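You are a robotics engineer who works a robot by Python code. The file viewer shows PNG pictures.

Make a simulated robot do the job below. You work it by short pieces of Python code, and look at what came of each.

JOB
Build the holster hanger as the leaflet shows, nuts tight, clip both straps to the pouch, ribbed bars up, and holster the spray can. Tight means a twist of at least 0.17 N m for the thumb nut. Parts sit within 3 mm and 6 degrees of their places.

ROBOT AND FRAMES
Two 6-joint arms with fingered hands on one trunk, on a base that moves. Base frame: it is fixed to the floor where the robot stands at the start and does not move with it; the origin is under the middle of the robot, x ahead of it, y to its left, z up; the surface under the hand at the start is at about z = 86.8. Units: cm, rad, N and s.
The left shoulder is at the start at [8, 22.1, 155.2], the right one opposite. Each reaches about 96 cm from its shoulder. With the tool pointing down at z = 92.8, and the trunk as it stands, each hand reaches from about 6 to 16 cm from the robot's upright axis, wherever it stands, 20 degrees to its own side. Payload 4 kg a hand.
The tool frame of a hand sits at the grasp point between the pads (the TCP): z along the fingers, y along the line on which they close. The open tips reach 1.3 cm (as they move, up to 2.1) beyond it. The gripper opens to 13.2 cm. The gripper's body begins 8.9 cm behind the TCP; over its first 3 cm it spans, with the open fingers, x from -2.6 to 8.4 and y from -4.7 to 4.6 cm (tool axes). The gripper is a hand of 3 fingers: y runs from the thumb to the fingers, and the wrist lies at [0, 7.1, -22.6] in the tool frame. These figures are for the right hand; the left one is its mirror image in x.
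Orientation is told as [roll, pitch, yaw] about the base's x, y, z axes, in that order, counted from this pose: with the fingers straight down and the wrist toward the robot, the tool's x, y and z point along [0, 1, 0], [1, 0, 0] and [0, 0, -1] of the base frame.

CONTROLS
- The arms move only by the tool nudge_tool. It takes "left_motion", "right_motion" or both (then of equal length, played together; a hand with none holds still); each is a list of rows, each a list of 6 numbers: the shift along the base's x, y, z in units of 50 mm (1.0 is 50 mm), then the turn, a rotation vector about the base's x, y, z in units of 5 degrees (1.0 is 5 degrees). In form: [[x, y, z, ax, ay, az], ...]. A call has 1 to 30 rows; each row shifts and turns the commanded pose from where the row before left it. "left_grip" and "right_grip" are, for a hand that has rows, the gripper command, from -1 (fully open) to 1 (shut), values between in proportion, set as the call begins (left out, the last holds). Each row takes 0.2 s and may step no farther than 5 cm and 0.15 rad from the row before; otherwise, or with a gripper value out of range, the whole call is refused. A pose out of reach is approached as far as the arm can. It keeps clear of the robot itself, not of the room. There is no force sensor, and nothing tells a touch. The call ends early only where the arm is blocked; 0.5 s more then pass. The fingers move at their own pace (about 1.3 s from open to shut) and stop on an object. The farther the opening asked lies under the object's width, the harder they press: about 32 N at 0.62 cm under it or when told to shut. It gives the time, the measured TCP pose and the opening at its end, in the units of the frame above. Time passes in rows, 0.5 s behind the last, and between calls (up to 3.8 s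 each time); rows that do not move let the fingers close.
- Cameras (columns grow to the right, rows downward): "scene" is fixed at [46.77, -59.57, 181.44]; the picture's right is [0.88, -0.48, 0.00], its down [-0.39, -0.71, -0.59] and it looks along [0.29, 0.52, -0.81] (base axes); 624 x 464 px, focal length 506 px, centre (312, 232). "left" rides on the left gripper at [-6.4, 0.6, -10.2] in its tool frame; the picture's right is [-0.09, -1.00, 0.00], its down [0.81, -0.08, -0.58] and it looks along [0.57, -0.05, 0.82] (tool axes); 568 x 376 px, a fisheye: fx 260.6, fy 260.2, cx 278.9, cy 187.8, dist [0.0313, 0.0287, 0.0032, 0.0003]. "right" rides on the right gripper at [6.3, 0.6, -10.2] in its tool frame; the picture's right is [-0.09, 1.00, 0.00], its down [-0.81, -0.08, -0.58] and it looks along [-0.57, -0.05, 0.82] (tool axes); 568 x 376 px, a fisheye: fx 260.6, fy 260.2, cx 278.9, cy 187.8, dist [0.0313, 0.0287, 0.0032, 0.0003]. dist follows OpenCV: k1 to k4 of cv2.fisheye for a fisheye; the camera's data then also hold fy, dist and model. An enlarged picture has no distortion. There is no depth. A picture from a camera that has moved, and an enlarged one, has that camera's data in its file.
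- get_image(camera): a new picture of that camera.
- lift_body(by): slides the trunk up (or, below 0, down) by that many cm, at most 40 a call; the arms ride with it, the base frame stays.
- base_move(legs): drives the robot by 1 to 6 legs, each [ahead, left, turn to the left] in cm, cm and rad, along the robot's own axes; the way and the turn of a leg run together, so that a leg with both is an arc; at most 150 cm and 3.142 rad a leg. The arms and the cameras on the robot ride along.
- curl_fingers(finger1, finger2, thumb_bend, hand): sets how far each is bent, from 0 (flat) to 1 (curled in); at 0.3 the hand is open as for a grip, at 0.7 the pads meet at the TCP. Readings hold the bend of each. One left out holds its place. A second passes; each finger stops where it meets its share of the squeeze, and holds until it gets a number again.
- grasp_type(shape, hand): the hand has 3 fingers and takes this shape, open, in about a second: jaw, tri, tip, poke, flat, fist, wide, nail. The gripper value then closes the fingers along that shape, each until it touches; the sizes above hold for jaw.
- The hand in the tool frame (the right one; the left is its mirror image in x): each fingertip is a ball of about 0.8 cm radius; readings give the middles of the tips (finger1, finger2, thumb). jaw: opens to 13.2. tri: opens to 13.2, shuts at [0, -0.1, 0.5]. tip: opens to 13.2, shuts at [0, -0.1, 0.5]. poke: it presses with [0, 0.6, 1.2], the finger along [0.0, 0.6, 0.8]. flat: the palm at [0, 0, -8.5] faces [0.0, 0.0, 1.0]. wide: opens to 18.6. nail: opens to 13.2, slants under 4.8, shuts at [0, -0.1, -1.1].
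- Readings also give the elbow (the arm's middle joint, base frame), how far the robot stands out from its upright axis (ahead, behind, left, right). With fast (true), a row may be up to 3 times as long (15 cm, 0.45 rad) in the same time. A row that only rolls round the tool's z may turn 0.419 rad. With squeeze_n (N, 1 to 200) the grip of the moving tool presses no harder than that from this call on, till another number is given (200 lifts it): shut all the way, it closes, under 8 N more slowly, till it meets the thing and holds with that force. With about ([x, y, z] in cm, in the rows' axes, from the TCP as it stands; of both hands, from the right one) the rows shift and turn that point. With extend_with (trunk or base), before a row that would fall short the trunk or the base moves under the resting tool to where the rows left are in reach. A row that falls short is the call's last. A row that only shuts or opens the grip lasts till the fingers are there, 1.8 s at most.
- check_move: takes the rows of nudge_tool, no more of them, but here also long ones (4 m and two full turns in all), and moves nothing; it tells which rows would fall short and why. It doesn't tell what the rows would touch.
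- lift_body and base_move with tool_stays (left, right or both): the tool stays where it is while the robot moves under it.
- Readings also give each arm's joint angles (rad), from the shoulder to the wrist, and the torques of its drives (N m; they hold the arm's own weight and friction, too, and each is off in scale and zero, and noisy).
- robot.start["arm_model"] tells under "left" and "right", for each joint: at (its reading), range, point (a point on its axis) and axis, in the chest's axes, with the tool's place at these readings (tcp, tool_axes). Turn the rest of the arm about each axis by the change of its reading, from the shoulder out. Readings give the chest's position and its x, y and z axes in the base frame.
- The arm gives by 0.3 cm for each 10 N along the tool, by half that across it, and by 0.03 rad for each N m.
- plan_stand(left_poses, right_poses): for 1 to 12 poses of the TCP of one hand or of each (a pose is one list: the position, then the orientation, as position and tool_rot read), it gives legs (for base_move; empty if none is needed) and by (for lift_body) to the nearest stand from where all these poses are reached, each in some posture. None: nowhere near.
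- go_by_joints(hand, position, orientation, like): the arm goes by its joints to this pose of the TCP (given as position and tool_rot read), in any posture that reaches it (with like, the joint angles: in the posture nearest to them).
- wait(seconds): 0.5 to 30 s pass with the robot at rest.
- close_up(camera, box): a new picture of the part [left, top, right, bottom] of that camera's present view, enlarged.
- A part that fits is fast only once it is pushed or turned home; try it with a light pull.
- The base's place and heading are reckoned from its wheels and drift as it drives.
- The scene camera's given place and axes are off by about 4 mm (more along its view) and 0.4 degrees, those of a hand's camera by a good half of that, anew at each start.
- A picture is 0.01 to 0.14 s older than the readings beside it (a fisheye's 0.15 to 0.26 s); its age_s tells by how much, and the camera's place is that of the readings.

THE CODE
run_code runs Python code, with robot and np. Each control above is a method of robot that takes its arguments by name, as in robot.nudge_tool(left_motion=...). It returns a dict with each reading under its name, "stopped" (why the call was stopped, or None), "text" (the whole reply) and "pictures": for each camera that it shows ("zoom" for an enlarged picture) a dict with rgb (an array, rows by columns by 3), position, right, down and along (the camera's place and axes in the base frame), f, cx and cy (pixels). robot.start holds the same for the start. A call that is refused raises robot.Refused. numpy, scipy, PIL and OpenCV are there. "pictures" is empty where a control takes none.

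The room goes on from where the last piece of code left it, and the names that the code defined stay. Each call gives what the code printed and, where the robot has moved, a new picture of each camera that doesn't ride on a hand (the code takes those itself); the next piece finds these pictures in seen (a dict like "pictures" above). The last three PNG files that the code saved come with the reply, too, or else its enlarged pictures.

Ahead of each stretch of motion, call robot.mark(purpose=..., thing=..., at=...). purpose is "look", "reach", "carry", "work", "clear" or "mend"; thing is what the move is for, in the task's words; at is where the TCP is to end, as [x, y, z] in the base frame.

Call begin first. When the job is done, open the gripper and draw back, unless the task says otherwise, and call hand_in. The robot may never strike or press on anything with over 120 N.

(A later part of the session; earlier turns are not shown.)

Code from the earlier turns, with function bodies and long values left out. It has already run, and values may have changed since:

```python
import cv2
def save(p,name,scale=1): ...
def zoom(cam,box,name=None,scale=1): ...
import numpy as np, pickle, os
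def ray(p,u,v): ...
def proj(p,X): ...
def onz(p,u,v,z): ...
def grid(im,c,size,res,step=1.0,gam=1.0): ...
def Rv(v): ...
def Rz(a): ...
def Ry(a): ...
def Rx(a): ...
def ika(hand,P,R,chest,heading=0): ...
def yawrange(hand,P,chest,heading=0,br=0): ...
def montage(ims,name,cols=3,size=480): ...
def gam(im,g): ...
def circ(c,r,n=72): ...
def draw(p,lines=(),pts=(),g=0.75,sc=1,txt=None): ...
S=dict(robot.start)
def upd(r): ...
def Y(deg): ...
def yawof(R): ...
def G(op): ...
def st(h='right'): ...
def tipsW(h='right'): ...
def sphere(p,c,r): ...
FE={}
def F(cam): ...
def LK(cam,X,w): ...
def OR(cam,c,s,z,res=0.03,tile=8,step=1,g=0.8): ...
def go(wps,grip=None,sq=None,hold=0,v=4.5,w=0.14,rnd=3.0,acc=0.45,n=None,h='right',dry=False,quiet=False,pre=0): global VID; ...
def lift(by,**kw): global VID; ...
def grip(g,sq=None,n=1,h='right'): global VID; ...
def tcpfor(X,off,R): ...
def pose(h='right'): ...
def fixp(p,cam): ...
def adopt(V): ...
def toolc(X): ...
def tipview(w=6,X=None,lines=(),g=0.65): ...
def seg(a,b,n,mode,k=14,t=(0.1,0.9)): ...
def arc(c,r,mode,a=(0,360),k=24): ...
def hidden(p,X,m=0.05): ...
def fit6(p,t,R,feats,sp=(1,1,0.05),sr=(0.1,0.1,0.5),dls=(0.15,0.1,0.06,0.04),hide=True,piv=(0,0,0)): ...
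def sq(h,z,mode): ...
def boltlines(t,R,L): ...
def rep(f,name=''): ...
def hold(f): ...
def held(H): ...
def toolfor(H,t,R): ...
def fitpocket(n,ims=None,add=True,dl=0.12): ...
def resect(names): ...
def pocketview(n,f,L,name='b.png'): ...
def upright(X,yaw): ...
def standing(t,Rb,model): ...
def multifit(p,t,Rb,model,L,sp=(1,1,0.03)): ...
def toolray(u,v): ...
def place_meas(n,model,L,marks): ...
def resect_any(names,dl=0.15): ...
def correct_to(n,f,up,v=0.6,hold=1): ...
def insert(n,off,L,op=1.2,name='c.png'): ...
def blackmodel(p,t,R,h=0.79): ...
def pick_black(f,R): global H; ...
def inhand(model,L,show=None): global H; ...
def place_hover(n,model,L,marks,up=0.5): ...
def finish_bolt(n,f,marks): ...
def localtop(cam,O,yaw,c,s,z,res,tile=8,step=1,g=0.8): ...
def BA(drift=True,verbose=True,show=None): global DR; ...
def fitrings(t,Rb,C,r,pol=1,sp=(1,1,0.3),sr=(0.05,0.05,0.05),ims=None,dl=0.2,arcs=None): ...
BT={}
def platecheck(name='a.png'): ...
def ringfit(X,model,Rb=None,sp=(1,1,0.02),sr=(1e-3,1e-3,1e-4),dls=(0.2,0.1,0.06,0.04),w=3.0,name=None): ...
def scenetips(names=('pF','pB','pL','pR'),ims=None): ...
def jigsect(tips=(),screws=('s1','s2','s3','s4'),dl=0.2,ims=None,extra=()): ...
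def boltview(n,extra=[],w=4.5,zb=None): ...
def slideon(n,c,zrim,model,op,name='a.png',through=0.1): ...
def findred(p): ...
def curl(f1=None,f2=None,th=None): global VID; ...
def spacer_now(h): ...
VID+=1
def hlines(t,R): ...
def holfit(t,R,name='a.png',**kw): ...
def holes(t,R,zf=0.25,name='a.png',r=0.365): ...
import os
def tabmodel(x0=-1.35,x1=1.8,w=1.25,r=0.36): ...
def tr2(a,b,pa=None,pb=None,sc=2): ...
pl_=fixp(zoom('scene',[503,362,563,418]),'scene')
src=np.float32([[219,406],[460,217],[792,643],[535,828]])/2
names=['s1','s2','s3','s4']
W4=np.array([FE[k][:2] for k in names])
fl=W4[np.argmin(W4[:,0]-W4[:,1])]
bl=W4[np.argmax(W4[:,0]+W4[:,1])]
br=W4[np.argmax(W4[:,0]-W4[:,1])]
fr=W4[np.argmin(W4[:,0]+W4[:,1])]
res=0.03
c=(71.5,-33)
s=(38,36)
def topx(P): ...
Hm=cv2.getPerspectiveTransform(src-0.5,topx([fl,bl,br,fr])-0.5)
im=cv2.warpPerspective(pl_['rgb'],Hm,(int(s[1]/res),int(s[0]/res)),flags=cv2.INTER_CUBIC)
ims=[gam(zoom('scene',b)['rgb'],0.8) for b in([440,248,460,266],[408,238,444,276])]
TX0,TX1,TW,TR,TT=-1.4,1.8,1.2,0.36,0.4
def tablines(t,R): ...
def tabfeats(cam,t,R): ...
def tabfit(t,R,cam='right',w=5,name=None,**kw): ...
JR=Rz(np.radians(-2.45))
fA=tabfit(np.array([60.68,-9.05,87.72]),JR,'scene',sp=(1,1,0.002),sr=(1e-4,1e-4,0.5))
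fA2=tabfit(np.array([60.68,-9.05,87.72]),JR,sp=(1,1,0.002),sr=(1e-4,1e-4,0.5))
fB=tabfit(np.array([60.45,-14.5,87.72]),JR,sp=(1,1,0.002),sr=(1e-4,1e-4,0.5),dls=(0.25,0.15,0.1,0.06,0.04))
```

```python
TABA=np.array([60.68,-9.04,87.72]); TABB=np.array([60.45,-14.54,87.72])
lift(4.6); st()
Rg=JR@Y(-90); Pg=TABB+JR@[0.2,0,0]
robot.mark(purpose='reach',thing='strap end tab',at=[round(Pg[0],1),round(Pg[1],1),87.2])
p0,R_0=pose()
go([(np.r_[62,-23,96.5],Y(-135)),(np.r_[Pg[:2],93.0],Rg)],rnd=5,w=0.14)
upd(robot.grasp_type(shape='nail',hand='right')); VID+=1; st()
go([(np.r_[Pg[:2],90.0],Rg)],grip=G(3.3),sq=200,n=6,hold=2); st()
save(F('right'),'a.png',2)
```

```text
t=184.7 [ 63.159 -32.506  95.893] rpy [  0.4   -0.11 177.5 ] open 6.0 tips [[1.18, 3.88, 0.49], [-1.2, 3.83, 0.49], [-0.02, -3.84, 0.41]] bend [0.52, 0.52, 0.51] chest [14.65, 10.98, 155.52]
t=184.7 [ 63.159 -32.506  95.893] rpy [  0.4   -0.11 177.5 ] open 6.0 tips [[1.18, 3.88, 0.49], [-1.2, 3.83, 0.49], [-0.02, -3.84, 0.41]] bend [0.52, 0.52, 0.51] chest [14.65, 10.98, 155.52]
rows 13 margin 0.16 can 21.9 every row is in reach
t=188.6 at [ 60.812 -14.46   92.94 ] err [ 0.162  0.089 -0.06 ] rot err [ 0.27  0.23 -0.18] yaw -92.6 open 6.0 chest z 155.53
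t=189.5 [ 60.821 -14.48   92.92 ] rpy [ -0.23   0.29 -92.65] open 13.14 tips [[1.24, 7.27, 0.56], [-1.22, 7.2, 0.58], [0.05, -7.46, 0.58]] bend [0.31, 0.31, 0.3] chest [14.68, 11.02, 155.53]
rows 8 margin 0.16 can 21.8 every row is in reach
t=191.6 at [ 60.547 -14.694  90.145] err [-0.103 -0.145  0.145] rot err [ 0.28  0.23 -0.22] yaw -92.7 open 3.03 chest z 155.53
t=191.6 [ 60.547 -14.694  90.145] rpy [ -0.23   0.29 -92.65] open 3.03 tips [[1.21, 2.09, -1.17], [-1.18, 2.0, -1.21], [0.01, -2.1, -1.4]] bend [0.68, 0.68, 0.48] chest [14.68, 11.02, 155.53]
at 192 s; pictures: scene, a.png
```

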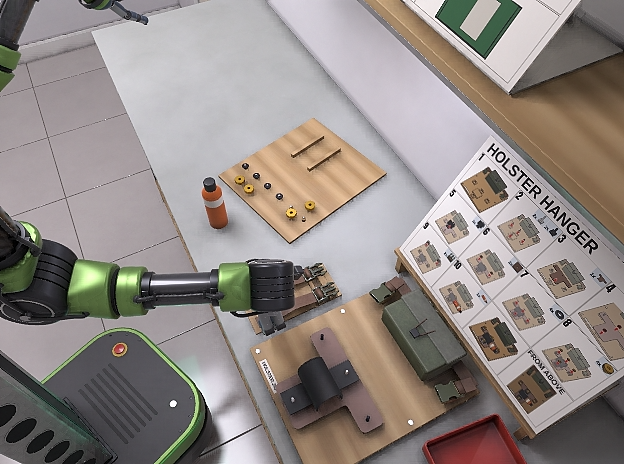

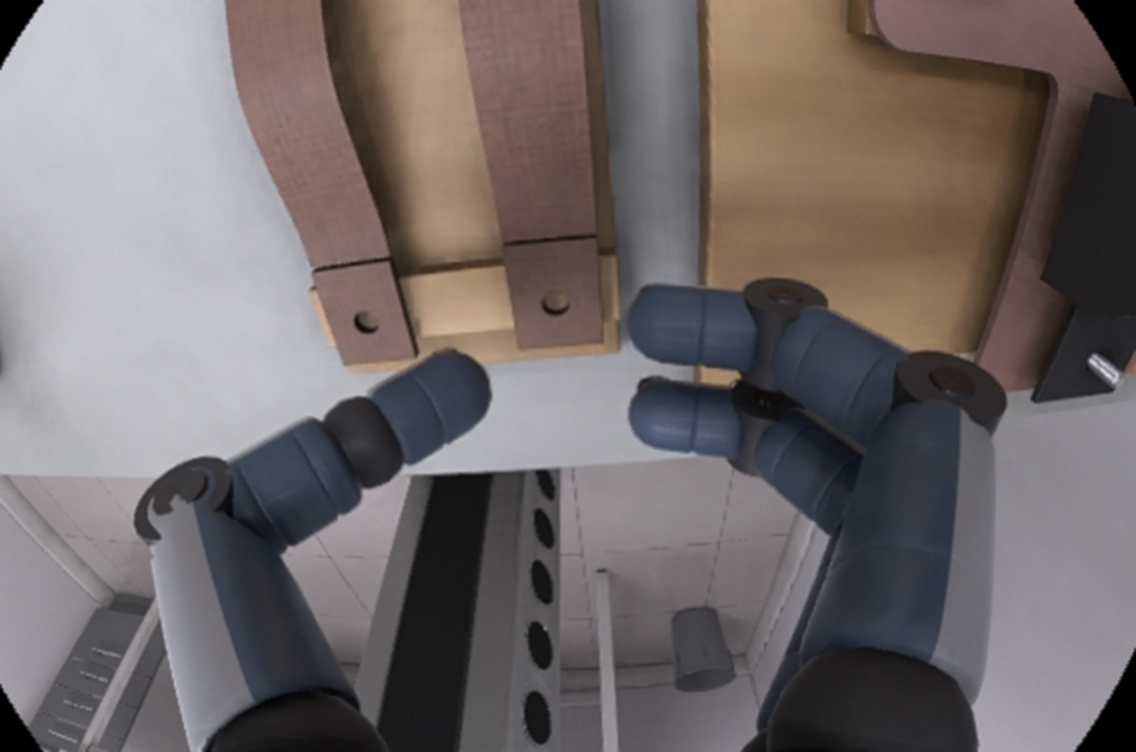

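```python
ims=[]; jigsect(tips=('pF','pL'),screws=('s1',))
T=tipsW(); ims=[draw(LK('right',X,3.2),[sphere(LK('right',X,3.2),X,0.8)] if False else [],[X[None]],g=0.6) for X in T]
fB=tabfit(TABB,JR,sp=(1,1,0.002),sr=(1e-4,1e-4,0.5)); fA=tabfit(TABA,JR,sp=(1,1,0.002),sr=(1e-4,1e-4,0.5))
ims+=[fB['im'],draw(LK('scene',T.mean(0),10),g=0.6)]
montage(ims,'a.png',3,600)
q=fixp(F('right'),'right'); p0,R_0=pose()
def ontoolx(u,v,x):
    o,d=ray(q,u,v); o=toolc(o); d=R_0.T@d; return o+d*(x-o[0])/d[0]
print('f1 DIP',ontoolx(785/2,293/2,2.15),'f1 PIP',ontoolx(950/2,377/2,2.3),'th DIP',ontoolx(362/2,440/2,0),'th PIP',ontoolx(185/2,485/2,1.1))
print(toolc(fB['t']))
```

```text
pF [-0.005 -0.003] res 0.001
jigsect [ 0.037  0.002 -0.042] [ 0.03 -0.    0.02] res [0.003]
tab [ 60.482 -14.551  87.72 ] tilt [-0. -0.] yaw -2.3 sd [0.008 0.006 0.002] [0.  0.  0.5] res 0.009 n 78
tab [60.703 -9.112 87.72 ] tilt [ 0. -0.] yaw -2.4 sd [0.008 0.007 0.002] [0.  0.  0.5] res 0.007 n 78
f1 DIP [ 2.15   4.187 -2.167] f1 PIP [ 2.3    5.628 -5.127] th DIP [ 0.    -3.897 -2.812] th PIP [ 1.1   -6.273 -5.091]
[-0.099 -0.123  2.385]
at 192 s; pictures: a.png
```

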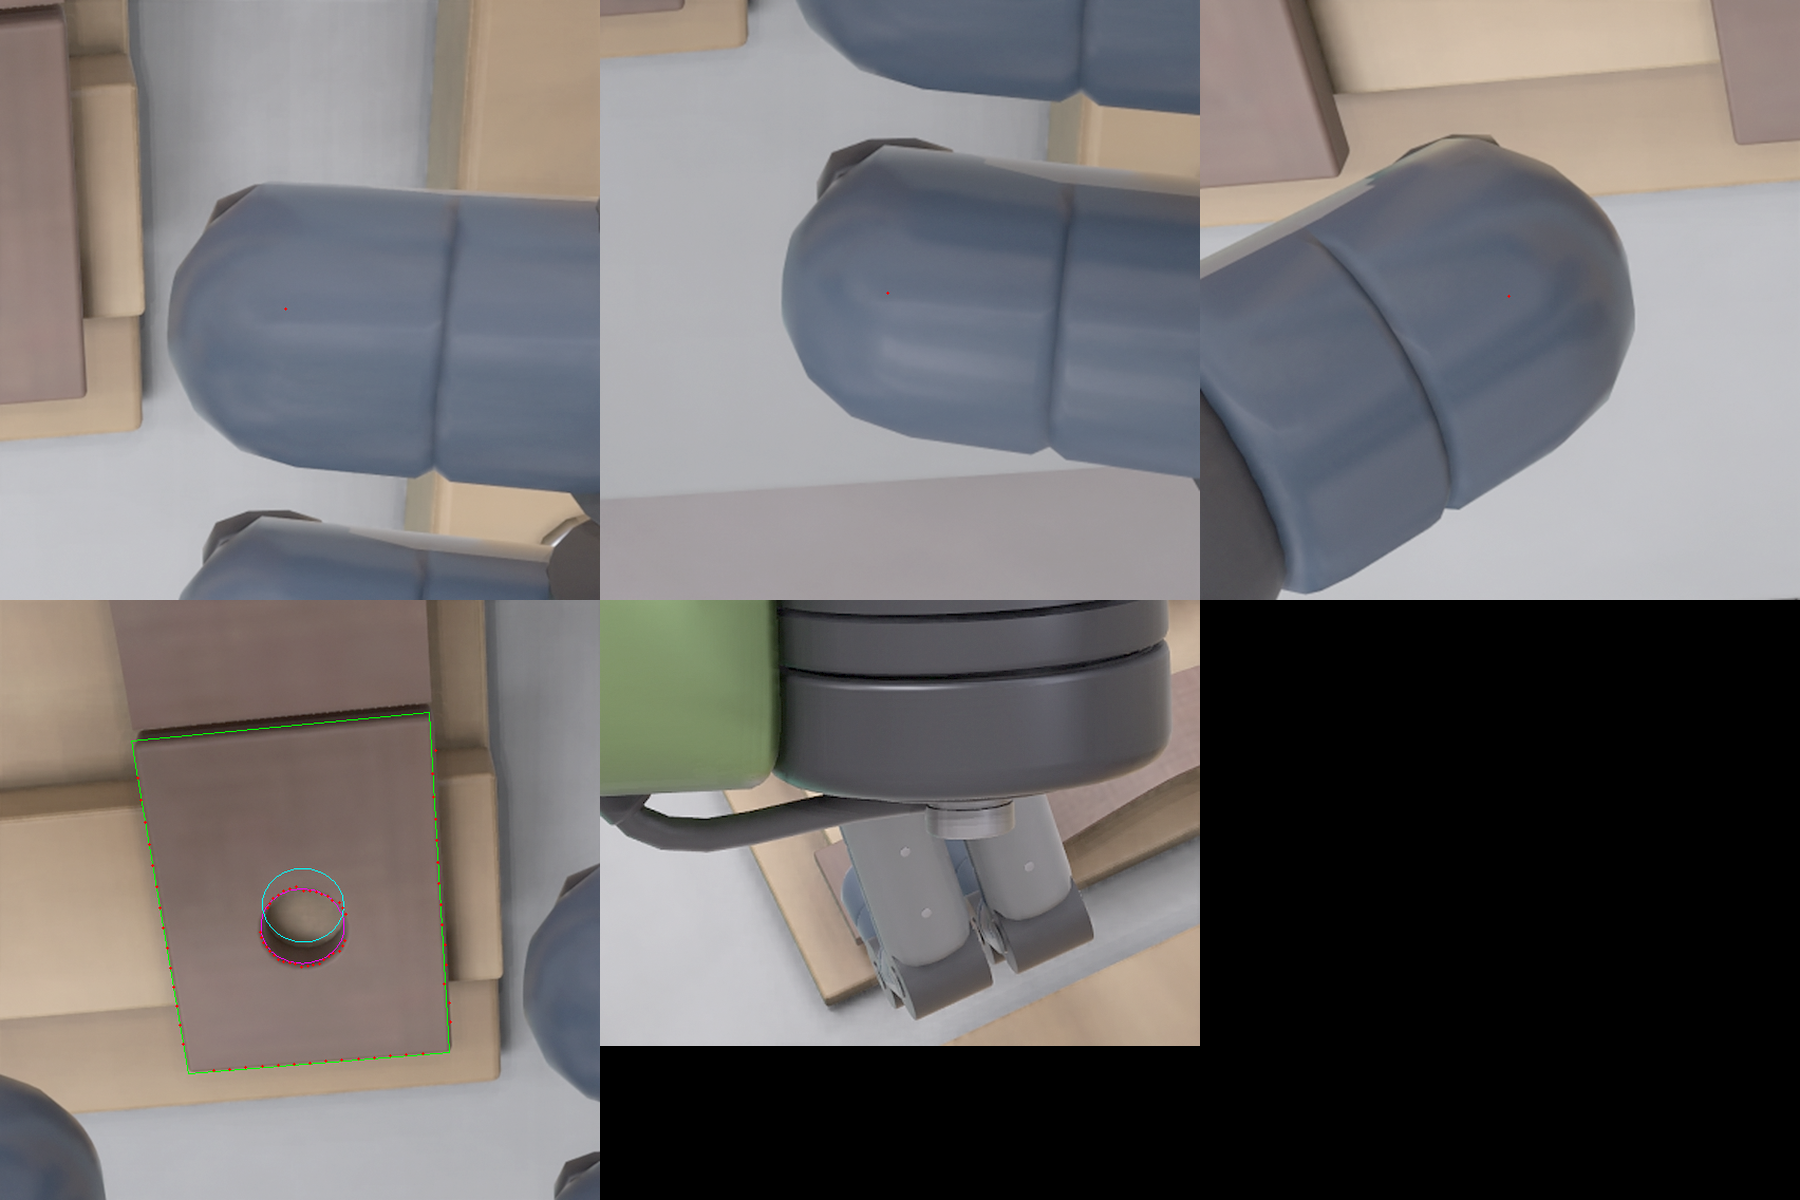

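```python
p0,R_0=pose(); a=tcpfor(fB['t'],[-0.2,-0.03,0],Rg)
tq0=np.array(S['right_joint torques'])
go([(np.r_[a[:2],88.3],Rg),(np.r_[a[:2],86.98],Rg)],v=[1.2,0.5],rnd=0.3,hold=1); st()
print(np.array(S['right_joint torques'])-tq0)
f=tabfit(fB['t'],fB['R'],sp=(1,1,0.3),sr=(1e-4,1e-4,0.5)); print(toolc(f['t']))
montage([f['im'],tipview(8)],'a.png',2,800)
```

```text
rows 7 margin 0.22 can 21.9 every row is in reach
t=193.3 at [ 60.721 -14.499  87.032] err [0.041 0.091 0.052] rot err [ 0.05 -0.12  0.19] yaw -92.3 open 3.33 chest z 155.53
t=193.3 [ 60.721 -14.499  87.032] rpy [  0.17   0.06 -92.19] open 3.33 tips [[1.15, 2.36, -1.14], [-1.25, 2.34, -1.14], [0.0, -2.63, -1.2]] bend [0.65, 0.65, 0.48] chest [14.68, 11.02, 155.53]
[ 0.03  0.42  0.05 -1.09 -0.04  0.16  0.06]
tab [ 60.527 -14.457  87.664] tilt [ 0. -0.] yaw -2.7 sd [0.038 0.009 0.051] [0.  0.  0.6] res 0.008 n 78
[-0.194 -0.034 -0.632]
at 193 s; pictures: scene, a.png
```

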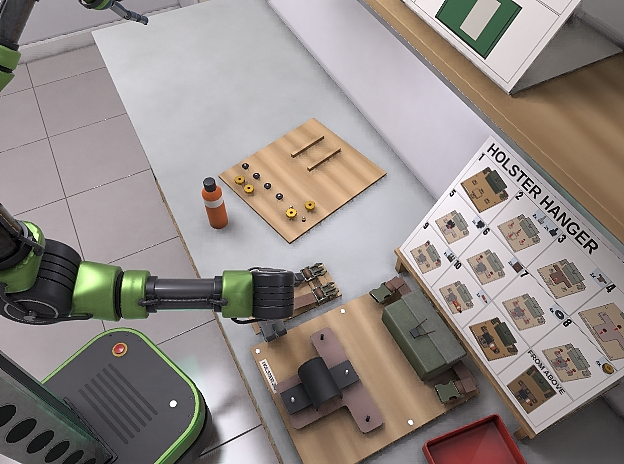

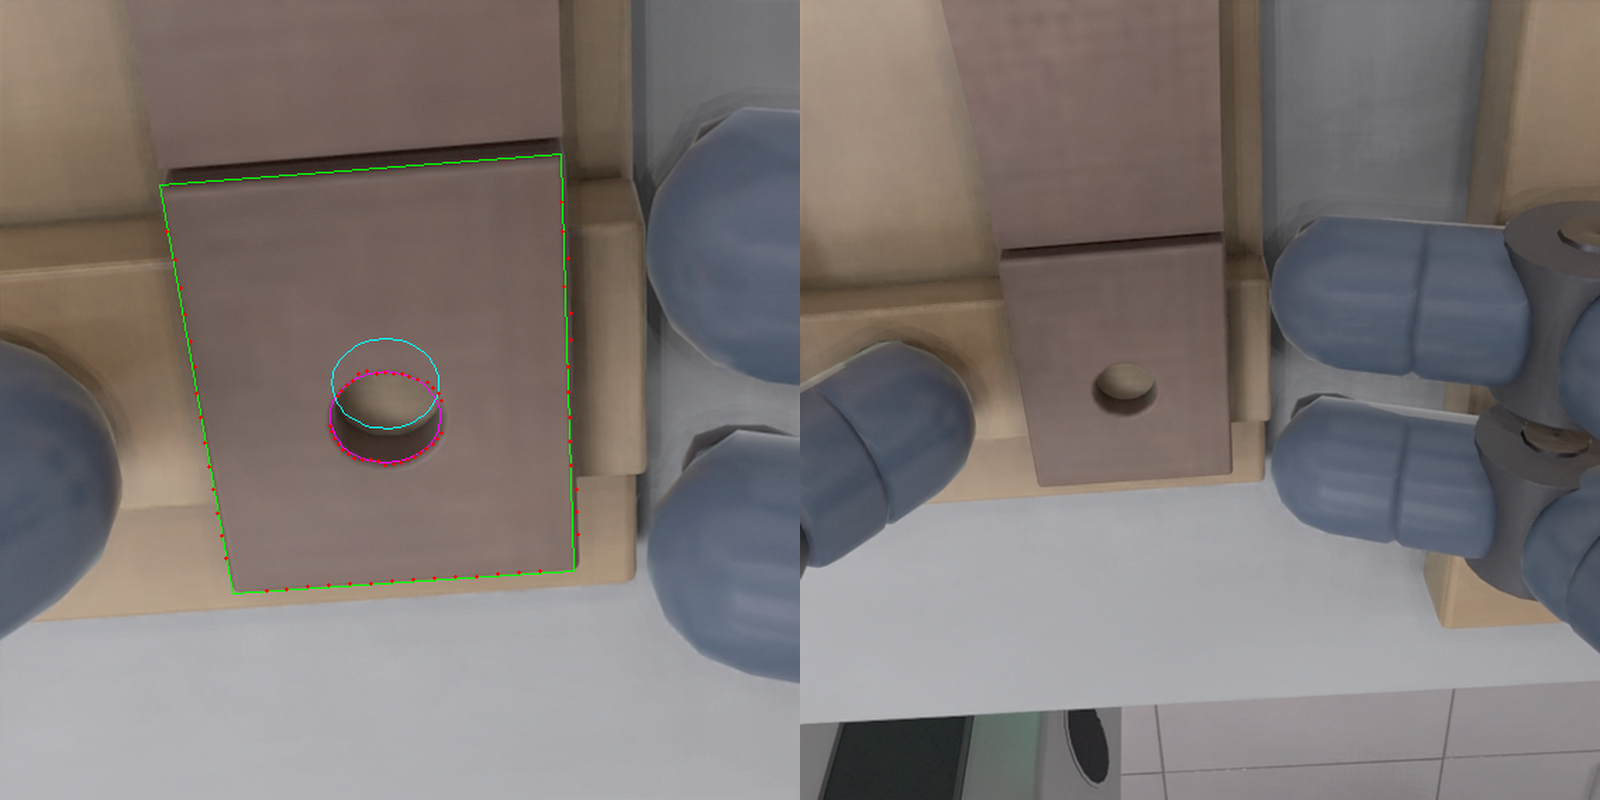

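```python
grip(1,sq=6)
f=tabfit(f['t'],f['R'],sp=(1,1,0.3),sr=(0.05,0.05,0.5)); print(toolc(f['t']))
montage([f['im'],tipview(8)],'a.png',2,800)
```

```text
t=194.6 [ 60.73  -14.476  87.037] rpy [  0.17   0.11 -92.19] open 1.6 tips [[1.24, 1.52, -1.11], [-1.23, 1.42, -1.11], [-0.06, -1.7, -1.27]] bend [0.72, 0.72, 0.5] chest [14.68, 11.02, 155.53]
tab [ 60.511 -14.256  87.682] tilt [ 0.8 -1.4] yaw -3.9 sd [0.109 0.023 0.16 ] [2.1 1.4 1.7] res 0.007 n 56
[-0.226 -0.212 -0.645]
at 195 s; pictures: scene, a.png
```

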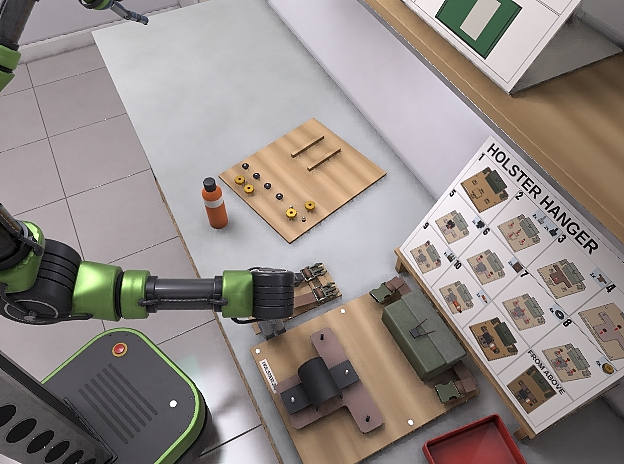

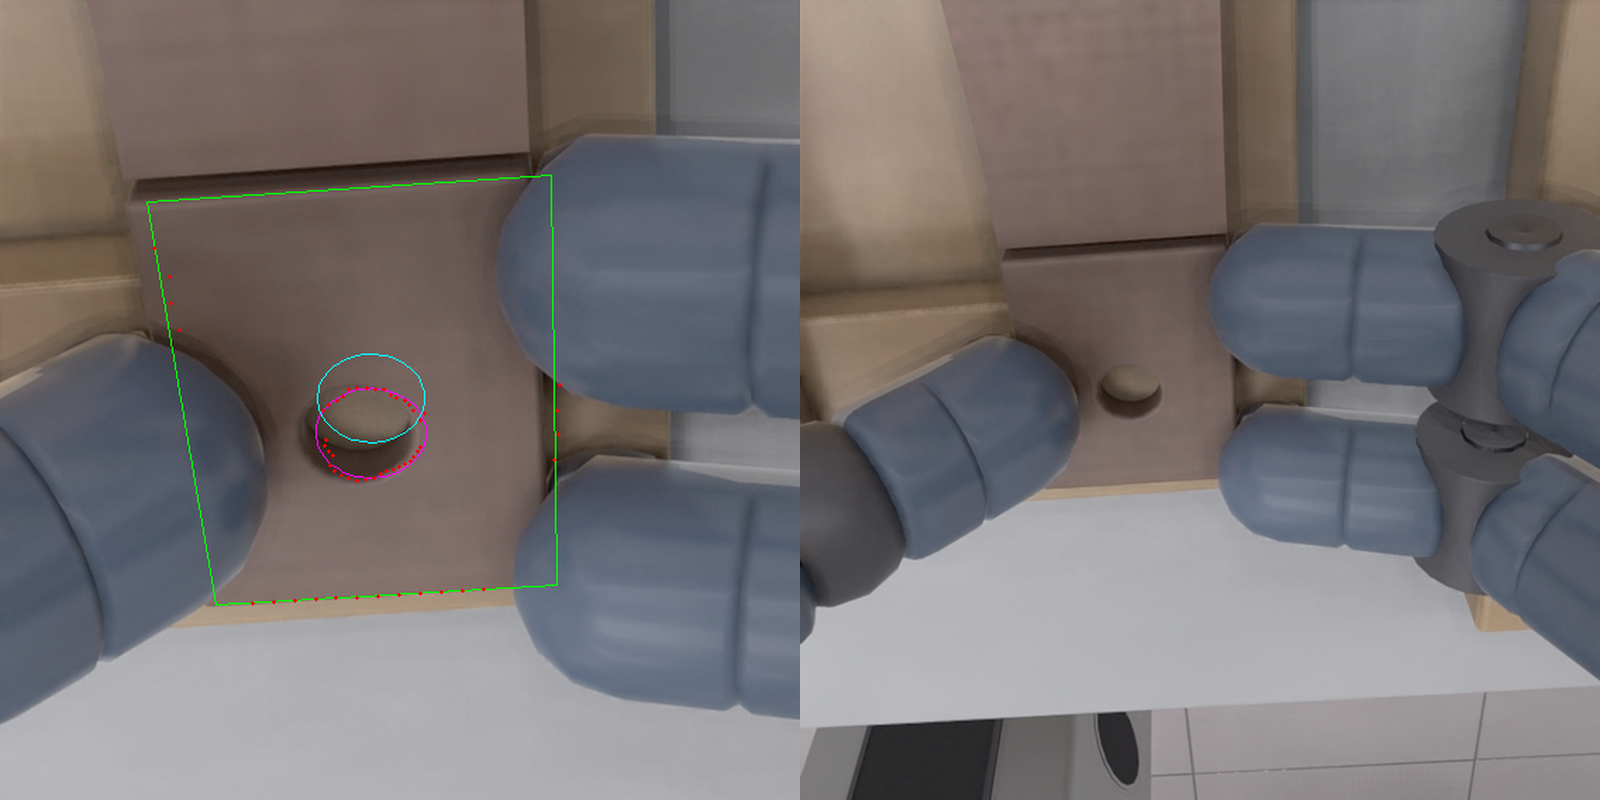

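```python
robot.mark(purpose='carry',thing='strap end tab',at=[68.8,-24.2,88.3])
p0,R_0=pose(); Hh=hold(f); Hh=(Hh[0]+[0,-0.1,0],Hh[1])
go([(p0+[0.2,0,2.0],R_0)],v=0.8,hold=1); st()
t,R=held(Hh); f=tabfit(t,R,sp=(1,1,0.3),sr=(0.1,0.1,0.5),dls=(0.25,0.15,0.1,0.06,0.04)); print(toolc(f['t']))
montage([f['im'],tipview(8),draw(LK('scene',[69,-14,88.5],16),g=0.7),draw(F('right'))],'a.png',2,800)
```

```text
rows 6 margin 0.25 can 21.8 every row is in reach
t=196.0 at [ 60.866 -14.532  89.008] err [-0.064 -0.056 -0.029] rot err [-0.07 -0.09  0.12] yaw -92.1 open 1.57 chest z 155.53
t=196.0 [ 60.866 -14.532  89.008] rpy [  0.29   0.   -92.02] open 1.57 tips [[1.24, 1.52, -1.11], [-1.23, 1.42, -1.11], [-0.06, -1.7, -1.27]] bend [0.72, 0.72, 0.5] chest [14.68, 11.02, 155.53]
tab [ 60.777 -14.238  89.828] tilt [ 1.  -1.5] yaw -3.8 sd [0.077 0.014 0.114] [2.  1.1 1.5] res 0.004 n 57
[-0.097 -0.291 -0.819]
at 196 s; pictures: scene, a.png
```

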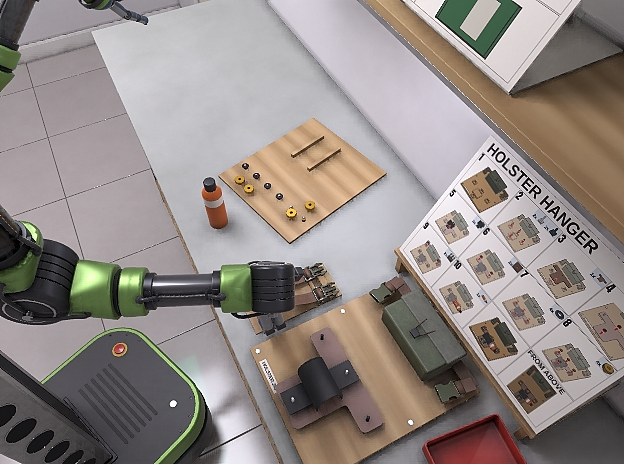

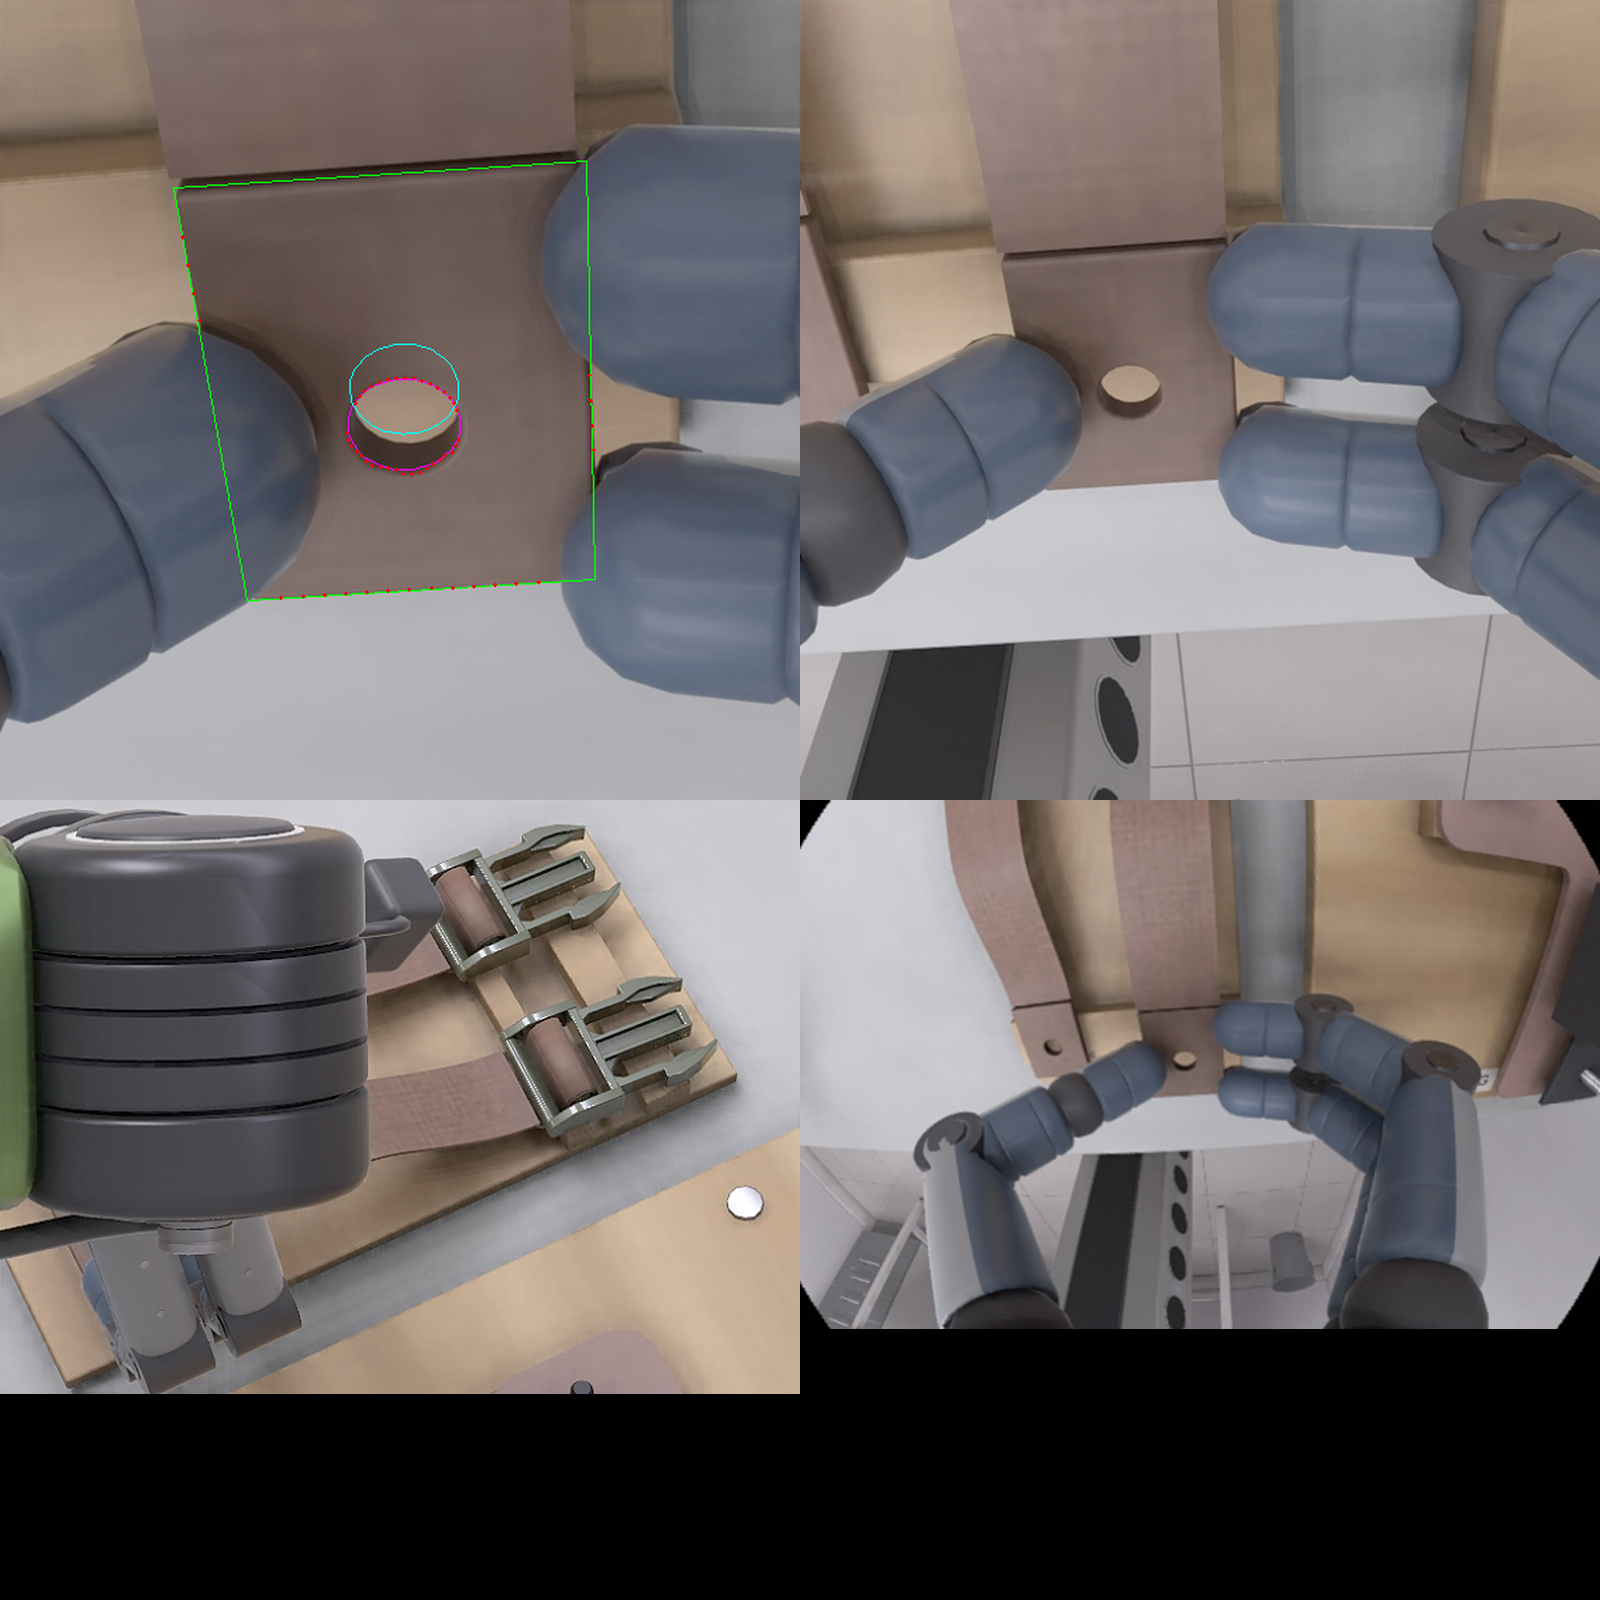

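```python
Ht=hold(f); p0,R_0=pose()
i0=OR('scene',(72,-17),(14,14),88.25,res=0.02)
go([(p0+[1.6,-2.6,1.6],Rz(np.radians(3))@R_0)],v=1.2,hold=1)
t,R=held(Ht); f=tabfit(t,R,sp=(1,1,0.3),sr=(0.1,0.1,0.5)); print(toolc(f['t']))
montage([i0,OR('scene',(72,-17),(14,14),88.25,res=0.02),draw(F('right'))],'a.png',3,650)
```

```text
rows 6 margin 0.16 can 21.8 every row is in reach
t=197.5 at [ 62.438 -17.047  90.647] err [-0.028  0.085  0.039] rot err [-0.28  0.37 -0.22] yaw -89.4 open 1.57 chest z 155.53
tab [ 62.371 -16.754  91.511] tilt [ 1.6 -1.7] yaw -1.7 sd [0.083 0.011 0.12 ] [2.1 1.1 1.6] res 0.005 n 56
[-0.067 -0.291 -0.865]
at 197 s; pictures: scene, a.png
```

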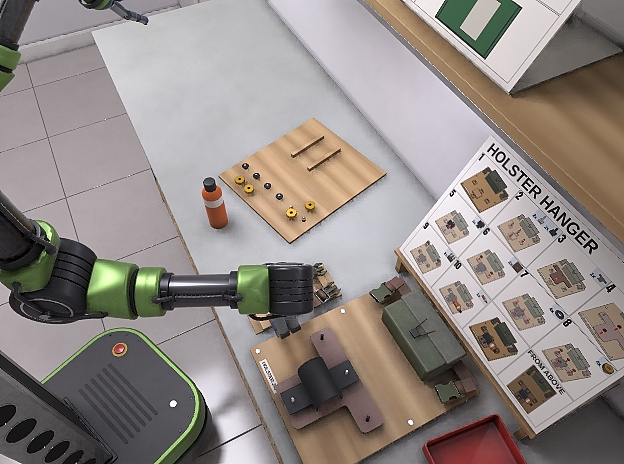

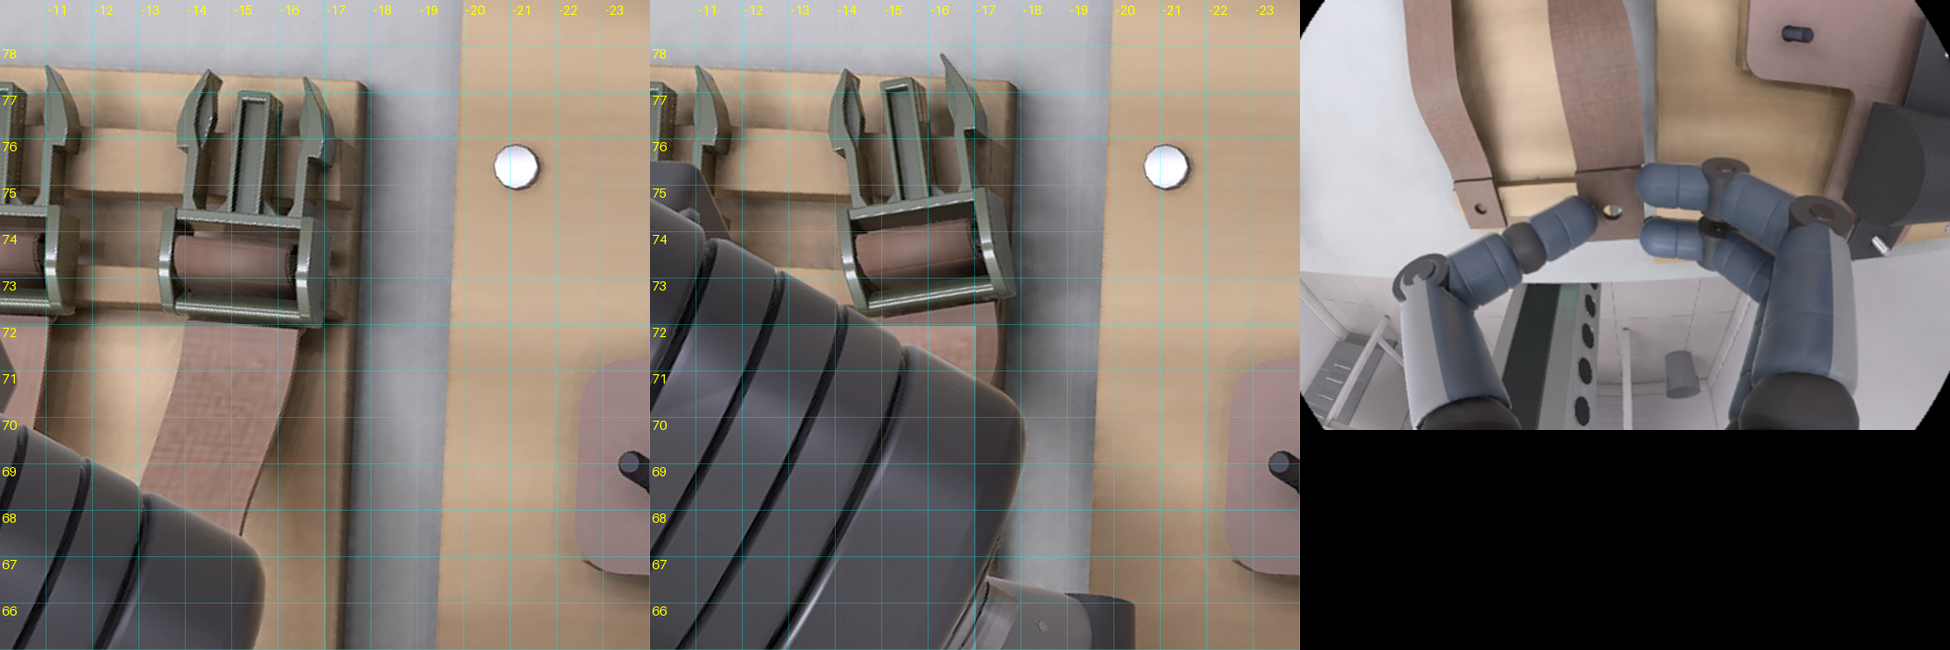

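```python
psL=LK('scene',[84.5,-21.7,89],9); psR=LK('scene',[83.7,-45,89],9)
draw(psL,sc=2,g=0.6).save('a.png'); draw(psR,sc=2,g=0.6).save('b.png')
print(os.listdir('pics')[-8:], len(os.listdir('pics')))
```

```text
['935_zoom.json', '545_zoom.json', '542_zoom.png', '084_left.png', '840_scene.png', '719_right.png', '564_zoom.json', '123_zoom.png'] 1874
at 197 s; pictures: a.png, b.png
```

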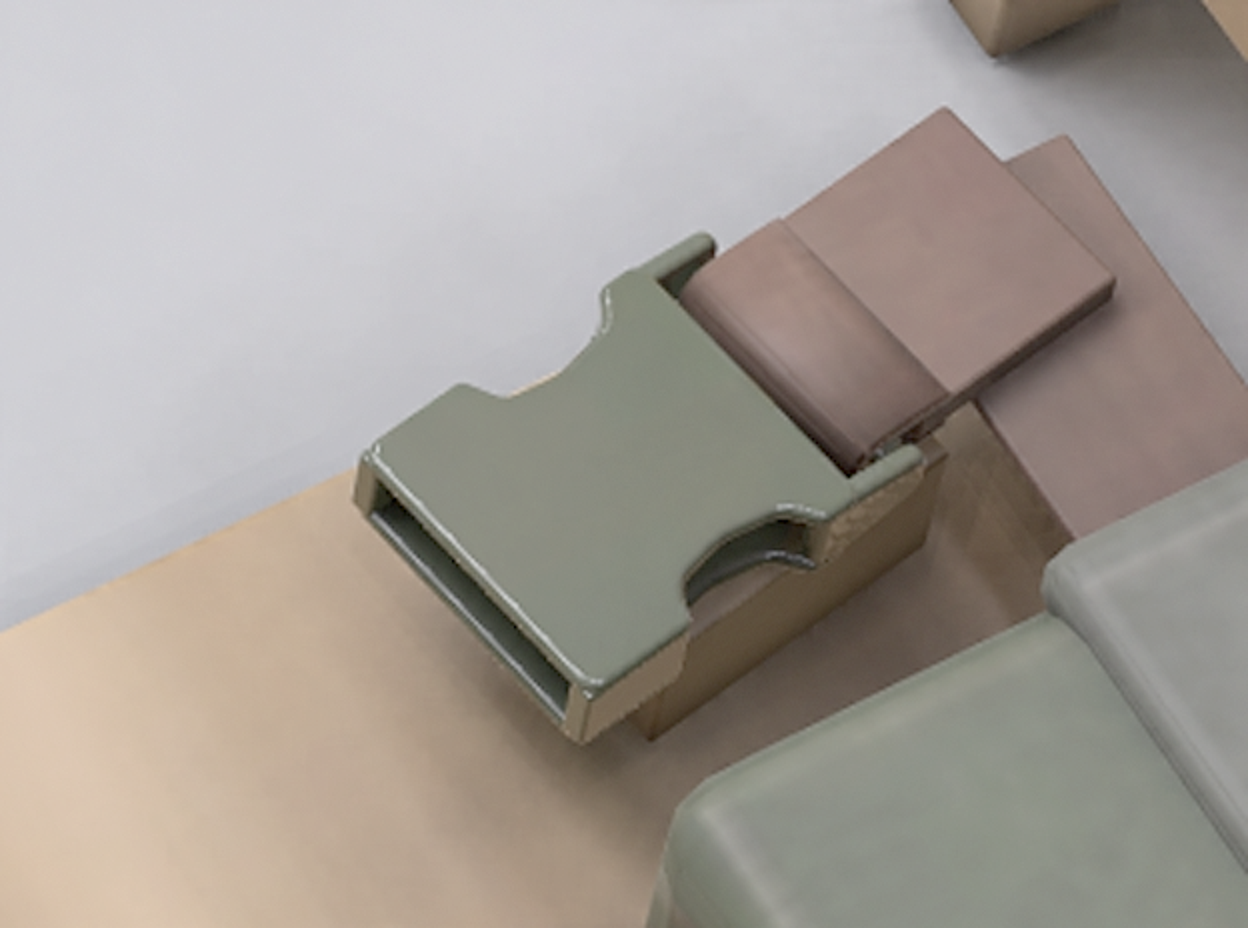

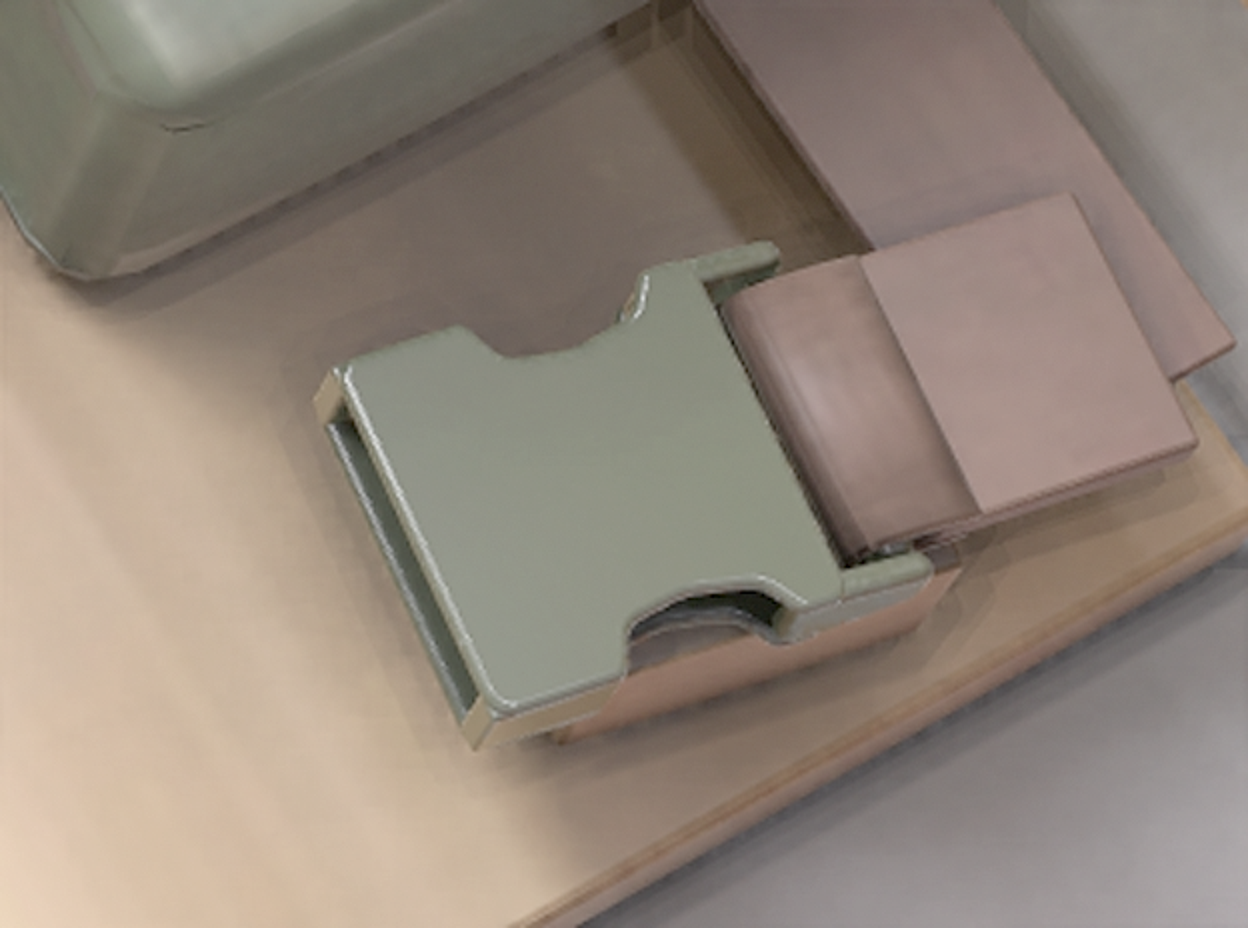

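```python
JC=np.mean([FE[k] for k in('s1','s2','s3','s4')],0); JC[2]=0
def jl(X): return JR.T@(np.array(X)-JC)
for z in(88.8,89.2,89.6,90.0,90.4):
    a=[onz(psL,u/2,v/2,z) for u,v in((368,452),(590,697))]; b=[onz(psR,u/2,v/2,z) for u,v in((338,366),(497,720))]
    print(z,jl((a[0]+a[1])/2),jl((b[0]+b[1])/2),np.linalg.norm(a[0]-a[1]).round(2),(a[0]+a[1])/2,(b[0]+b[1])/2)
print(jl(BT['pL']),jl(BT['pR']))
for nm,p_,a,b in(('L',psL,(590,697),(581,744)),('R',psR,(497,720),(475,750)),('Lblock',psL,(660,690),(652,741))):
    X=onz(p_,a[0]/2,a[1]/2,89.6); zs=np.arange(87,89.6,0.02); d=[np.linalg.norm(proj(p_,np.r_[X[:2],z])[0]-np.array(b)/2) for z in zs]; print(nm,zs[np.argmin(d)],min(d))
print(onz(psL,652/2,741/2,87.33))
```

```text
88.8 [16.649 11.724 88.8  ] [ 16.642 -10.978  88.8  ] 3.26 [ 82.705 -21.918  88.8  ] [ 81.728 -44.598  88.8  ]
89.2 [16.499 11.555 89.2  ] [ 16.492 -11.049  89.2  ] 3.24 [ 82.548 -22.08   89.2  ] [ 81.575 -44.663  89.2  ]
89.6 [16.349 11.386 89.6  ] [ 16.343 -11.121  89.6  ] 3.23 [ 82.392 -22.242  89.6  ] [ 81.423 -44.728  89.6  ]
90.0 [16.2   11.217 90.   ] [ 16.193 -11.192  90.   ] 3.22 [ 82.235 -22.405  90.   ] [ 81.27  -44.793  90.   ]
90.4 [16.05  11.048 90.4  ] [ 16.043 -11.263  90.4  ] 3.2 [ 82.078 -22.567  90.4  ] [ 81.117 -44.858  90.4  ]
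[ 2.649  8.812 90.055] [ 2.662 -8.804 90.061]
L 88.67999999999967 0.856687811642599
R 88.73999999999965 0.8966172025030552
Lblock 88.59999999999968 2.036447509030413
[ 83.716 -23.651  87.33 ]
at 197 s; pictures: none, as the robot has not moved
```

```python
SOCK={'L':(np.array([82.235,-22.405,90.0]),np.radians(-2.45+10.0)),'R':(np.array([81.27,-44.793,90.0]),np.radians(-2.45-10.0))}
Ht=(np.array([-0.17,-0.29,-0.72]),Y(-90).T@Rz(np.radians(-1.7)))
def tabpose(X,yawdeg,pitch=0): return toolfor(Ht,X,Rz(np.radians(yawdeg))@Ry(np.radians(pitch)))
wp=[tabpose([65.5,-16.6,96.5],0),tabpose([70.5,-17,102],2),tabpose([74.5,-18.3,107],5),tabpose([82.2,-22.4,107.2],7.6)]
for P_,R_ in wp: print(P_,yawof(R_),yawrange('right',P_,S['chest position'],0.344),[ (q.round(2),round(m,2)) for q,m in ika('right',P_,R_,np.array(S['chest position']),0.344)][:1])
o=go(wp,v=2.0,rnd=4,dry=True); print(o[2].round(2))
```

```text
[ 65.679 -16.885  95.78 ] -88.3 ######|#xxxxx|xxxx##|#####x# [(array([ 0.77,  0.06,  0.  ,  1.62,  0.67, -1.95,  1.28]), np.float64(0.06))]
[ 70.688 -17.278 101.28 ] -86.29999999999998 ######|xxxxxx|xxxxx#|#####x# [(array([ 0.73,  0.2 ,  0.  ,  1.61,  0.71, -2.04,  1.37]), np.float64(-0.03))]
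[ 74.703 -18.568 106.28 ] -83.3 ######|xxxxxx|xxxxx#|#####x# [(array([ 0.72,  0.35,  0.  ,  1.55,  0.73, -2.13,  1.41]), np.float64(-0.13))]
[ 82.415 -22.659 106.48 ] -80.69999999999999 ######|#xxxxx|xxxx##|#####x# [(array([ 0.73,  0.61,  0.  ,  1.14,  0.67, -2.05,  1.24]), np.float64(-0.05))]
rows 16 margin -0.11 can 24.2 right hand would fall short: row 7, 8, 9, 10, 11 (row 7: joint 5 at its end (1 is at the shoulder); short by 0.7 cm and 0.0 rad; no clear posture reaches the last pose from here; it does with the base -7.1 cm ahead and -7.1 to the left; it does with the tool turned by [0.035, -0.262, 0.0] rad about 
[ 0.16  0.15  0.12  0.09  0.06  0.03  0.01 -0.02 -0.04 -0.07 -0.1  -0.11 -0.11 -0.1  -0.08 -0.06 -0.05]
at 197 s; pictures: scene
```

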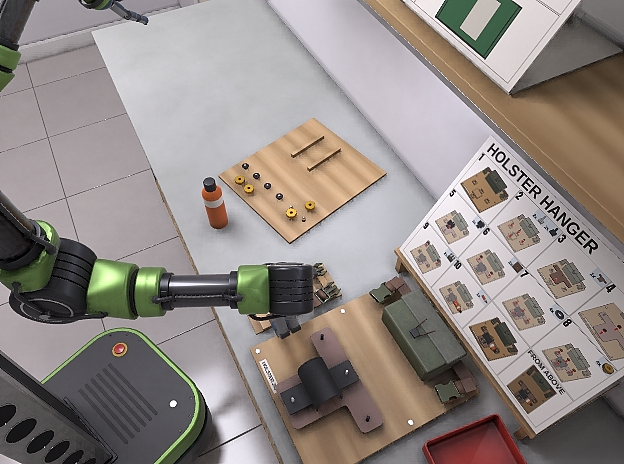

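```python
wp=[tabpose([65.5,-16.6,96.5],0,-4),tabpose([70.3,-17,102],2,-9),tabpose([74.2,-18.3,106.8],5,-13),tabpose([81.9,-22.45,107.0],7.6,-10)]
o=go(wp,v=2.0,rnd=4,dry=True); print(o[2].round(2))
```

```text
rows 16 margin -0.01 can 24.2 every row is in reach
[ 0.16  0.15  0.14  0.12  0.1   0.08  0.07  0.06  0.04  0.02  0.01 -0.   -0.01 -0.01 -0.    0.01  0.01]
at 197 s; pictures: scene
```

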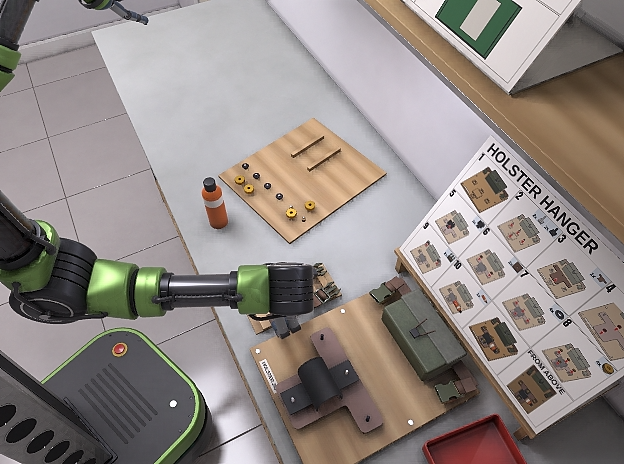

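```python
def tabpose(X,yawdeg,pitch=0,roll=0): return toolfor(Ht,X,Rz(np.radians(yawdeg))@Ry(np.radians(pitch))@Rx(np.radians(roll)))
for X,yw in(([74.2,-18.3,106.3],5),([81.9,-22.45,106.5],7.6)):
  for pi_,ro in((0,0),(-10,0),(-15,0),(0,-10),(0,10),(-10,-5),(-15,-5)):
    P_,R_=tabpose(X,yw,pi_,ro); print(X,pi_,ro,round(ika('right',P_,R_,np.array(S['chest position']),0.344)[0][1],3))
```

```text
[74.2, -18.3, 106.3] 0 0 -0.115
[74.2, -18.3, 106.3] -10 0 -0.03
[74.2, -18.3, 106.3] -15 0 0.018
[74.2, -18.3, 106.3] 0 -10 -0.083
[74.2, -18.3, 106.3] 0 10 -0.141
[74.2, -18.3, 106.3] -10 -5 -0.004
[74.2, -18.3, 106.3] -15 -5 0.05
[81.9, -22.45, 106.5] 0 0 -0.037
[81.9, -22.45, 106.5] -10 0 0.021
[81.9, -22.45, 106.5] -15 0 0.058
[81.9, -22.45, 106.5] 0 -10 -0.007
[81.9, -22.45, 106.5] 0 10 -0.057
[81.9, -22.45, 106.5] -10 -5 0.045
[81.9, -22.45, 106.5] -15 -5 0.088
at 197 s; pictures: none, as the robot has not moved
```

```python
wp=[tabpose([65.5,-16.6,96.5],0,-5),tabpose([70.3,-17,102],2,-12),tabpose([74.2,-18.3,106.4],5,-17),tabpose([81.9,-22.45,106.5],7.6,-14)]
go(wp,v=2.0,rnd=4,hold=2); st()
p=LK('scene',[83,-22,96],22); draw(p,sc=2,g=0.7).save('a.png'); draw(F('right'),sc=2).save('b.png')
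```

```text
rows 18 margin 0.03 can 24.2 every row is in reach
t=201.8 at [ 82.28  -22.92  105.801] err [-0.002 -0.234 -0.043] rot err [ 0.2  -0.21 -0.04] yaw -80.8 open 1.54 chest z 155.51
t=201.8 [ 82.28  -22.92  105.801] rpy [ 14.21  -0.29 -80.73] open 1.54 tips [[1.24, 1.52, -1.11], [-1.23, 1.42, -1.11], [-0.06, -1.7, -1.27]] bend [0.71, 0.72, 0.5] chest [14.64, 10.89, 155.51]
at 202 s; pictures: scene, a.png, b.png
```

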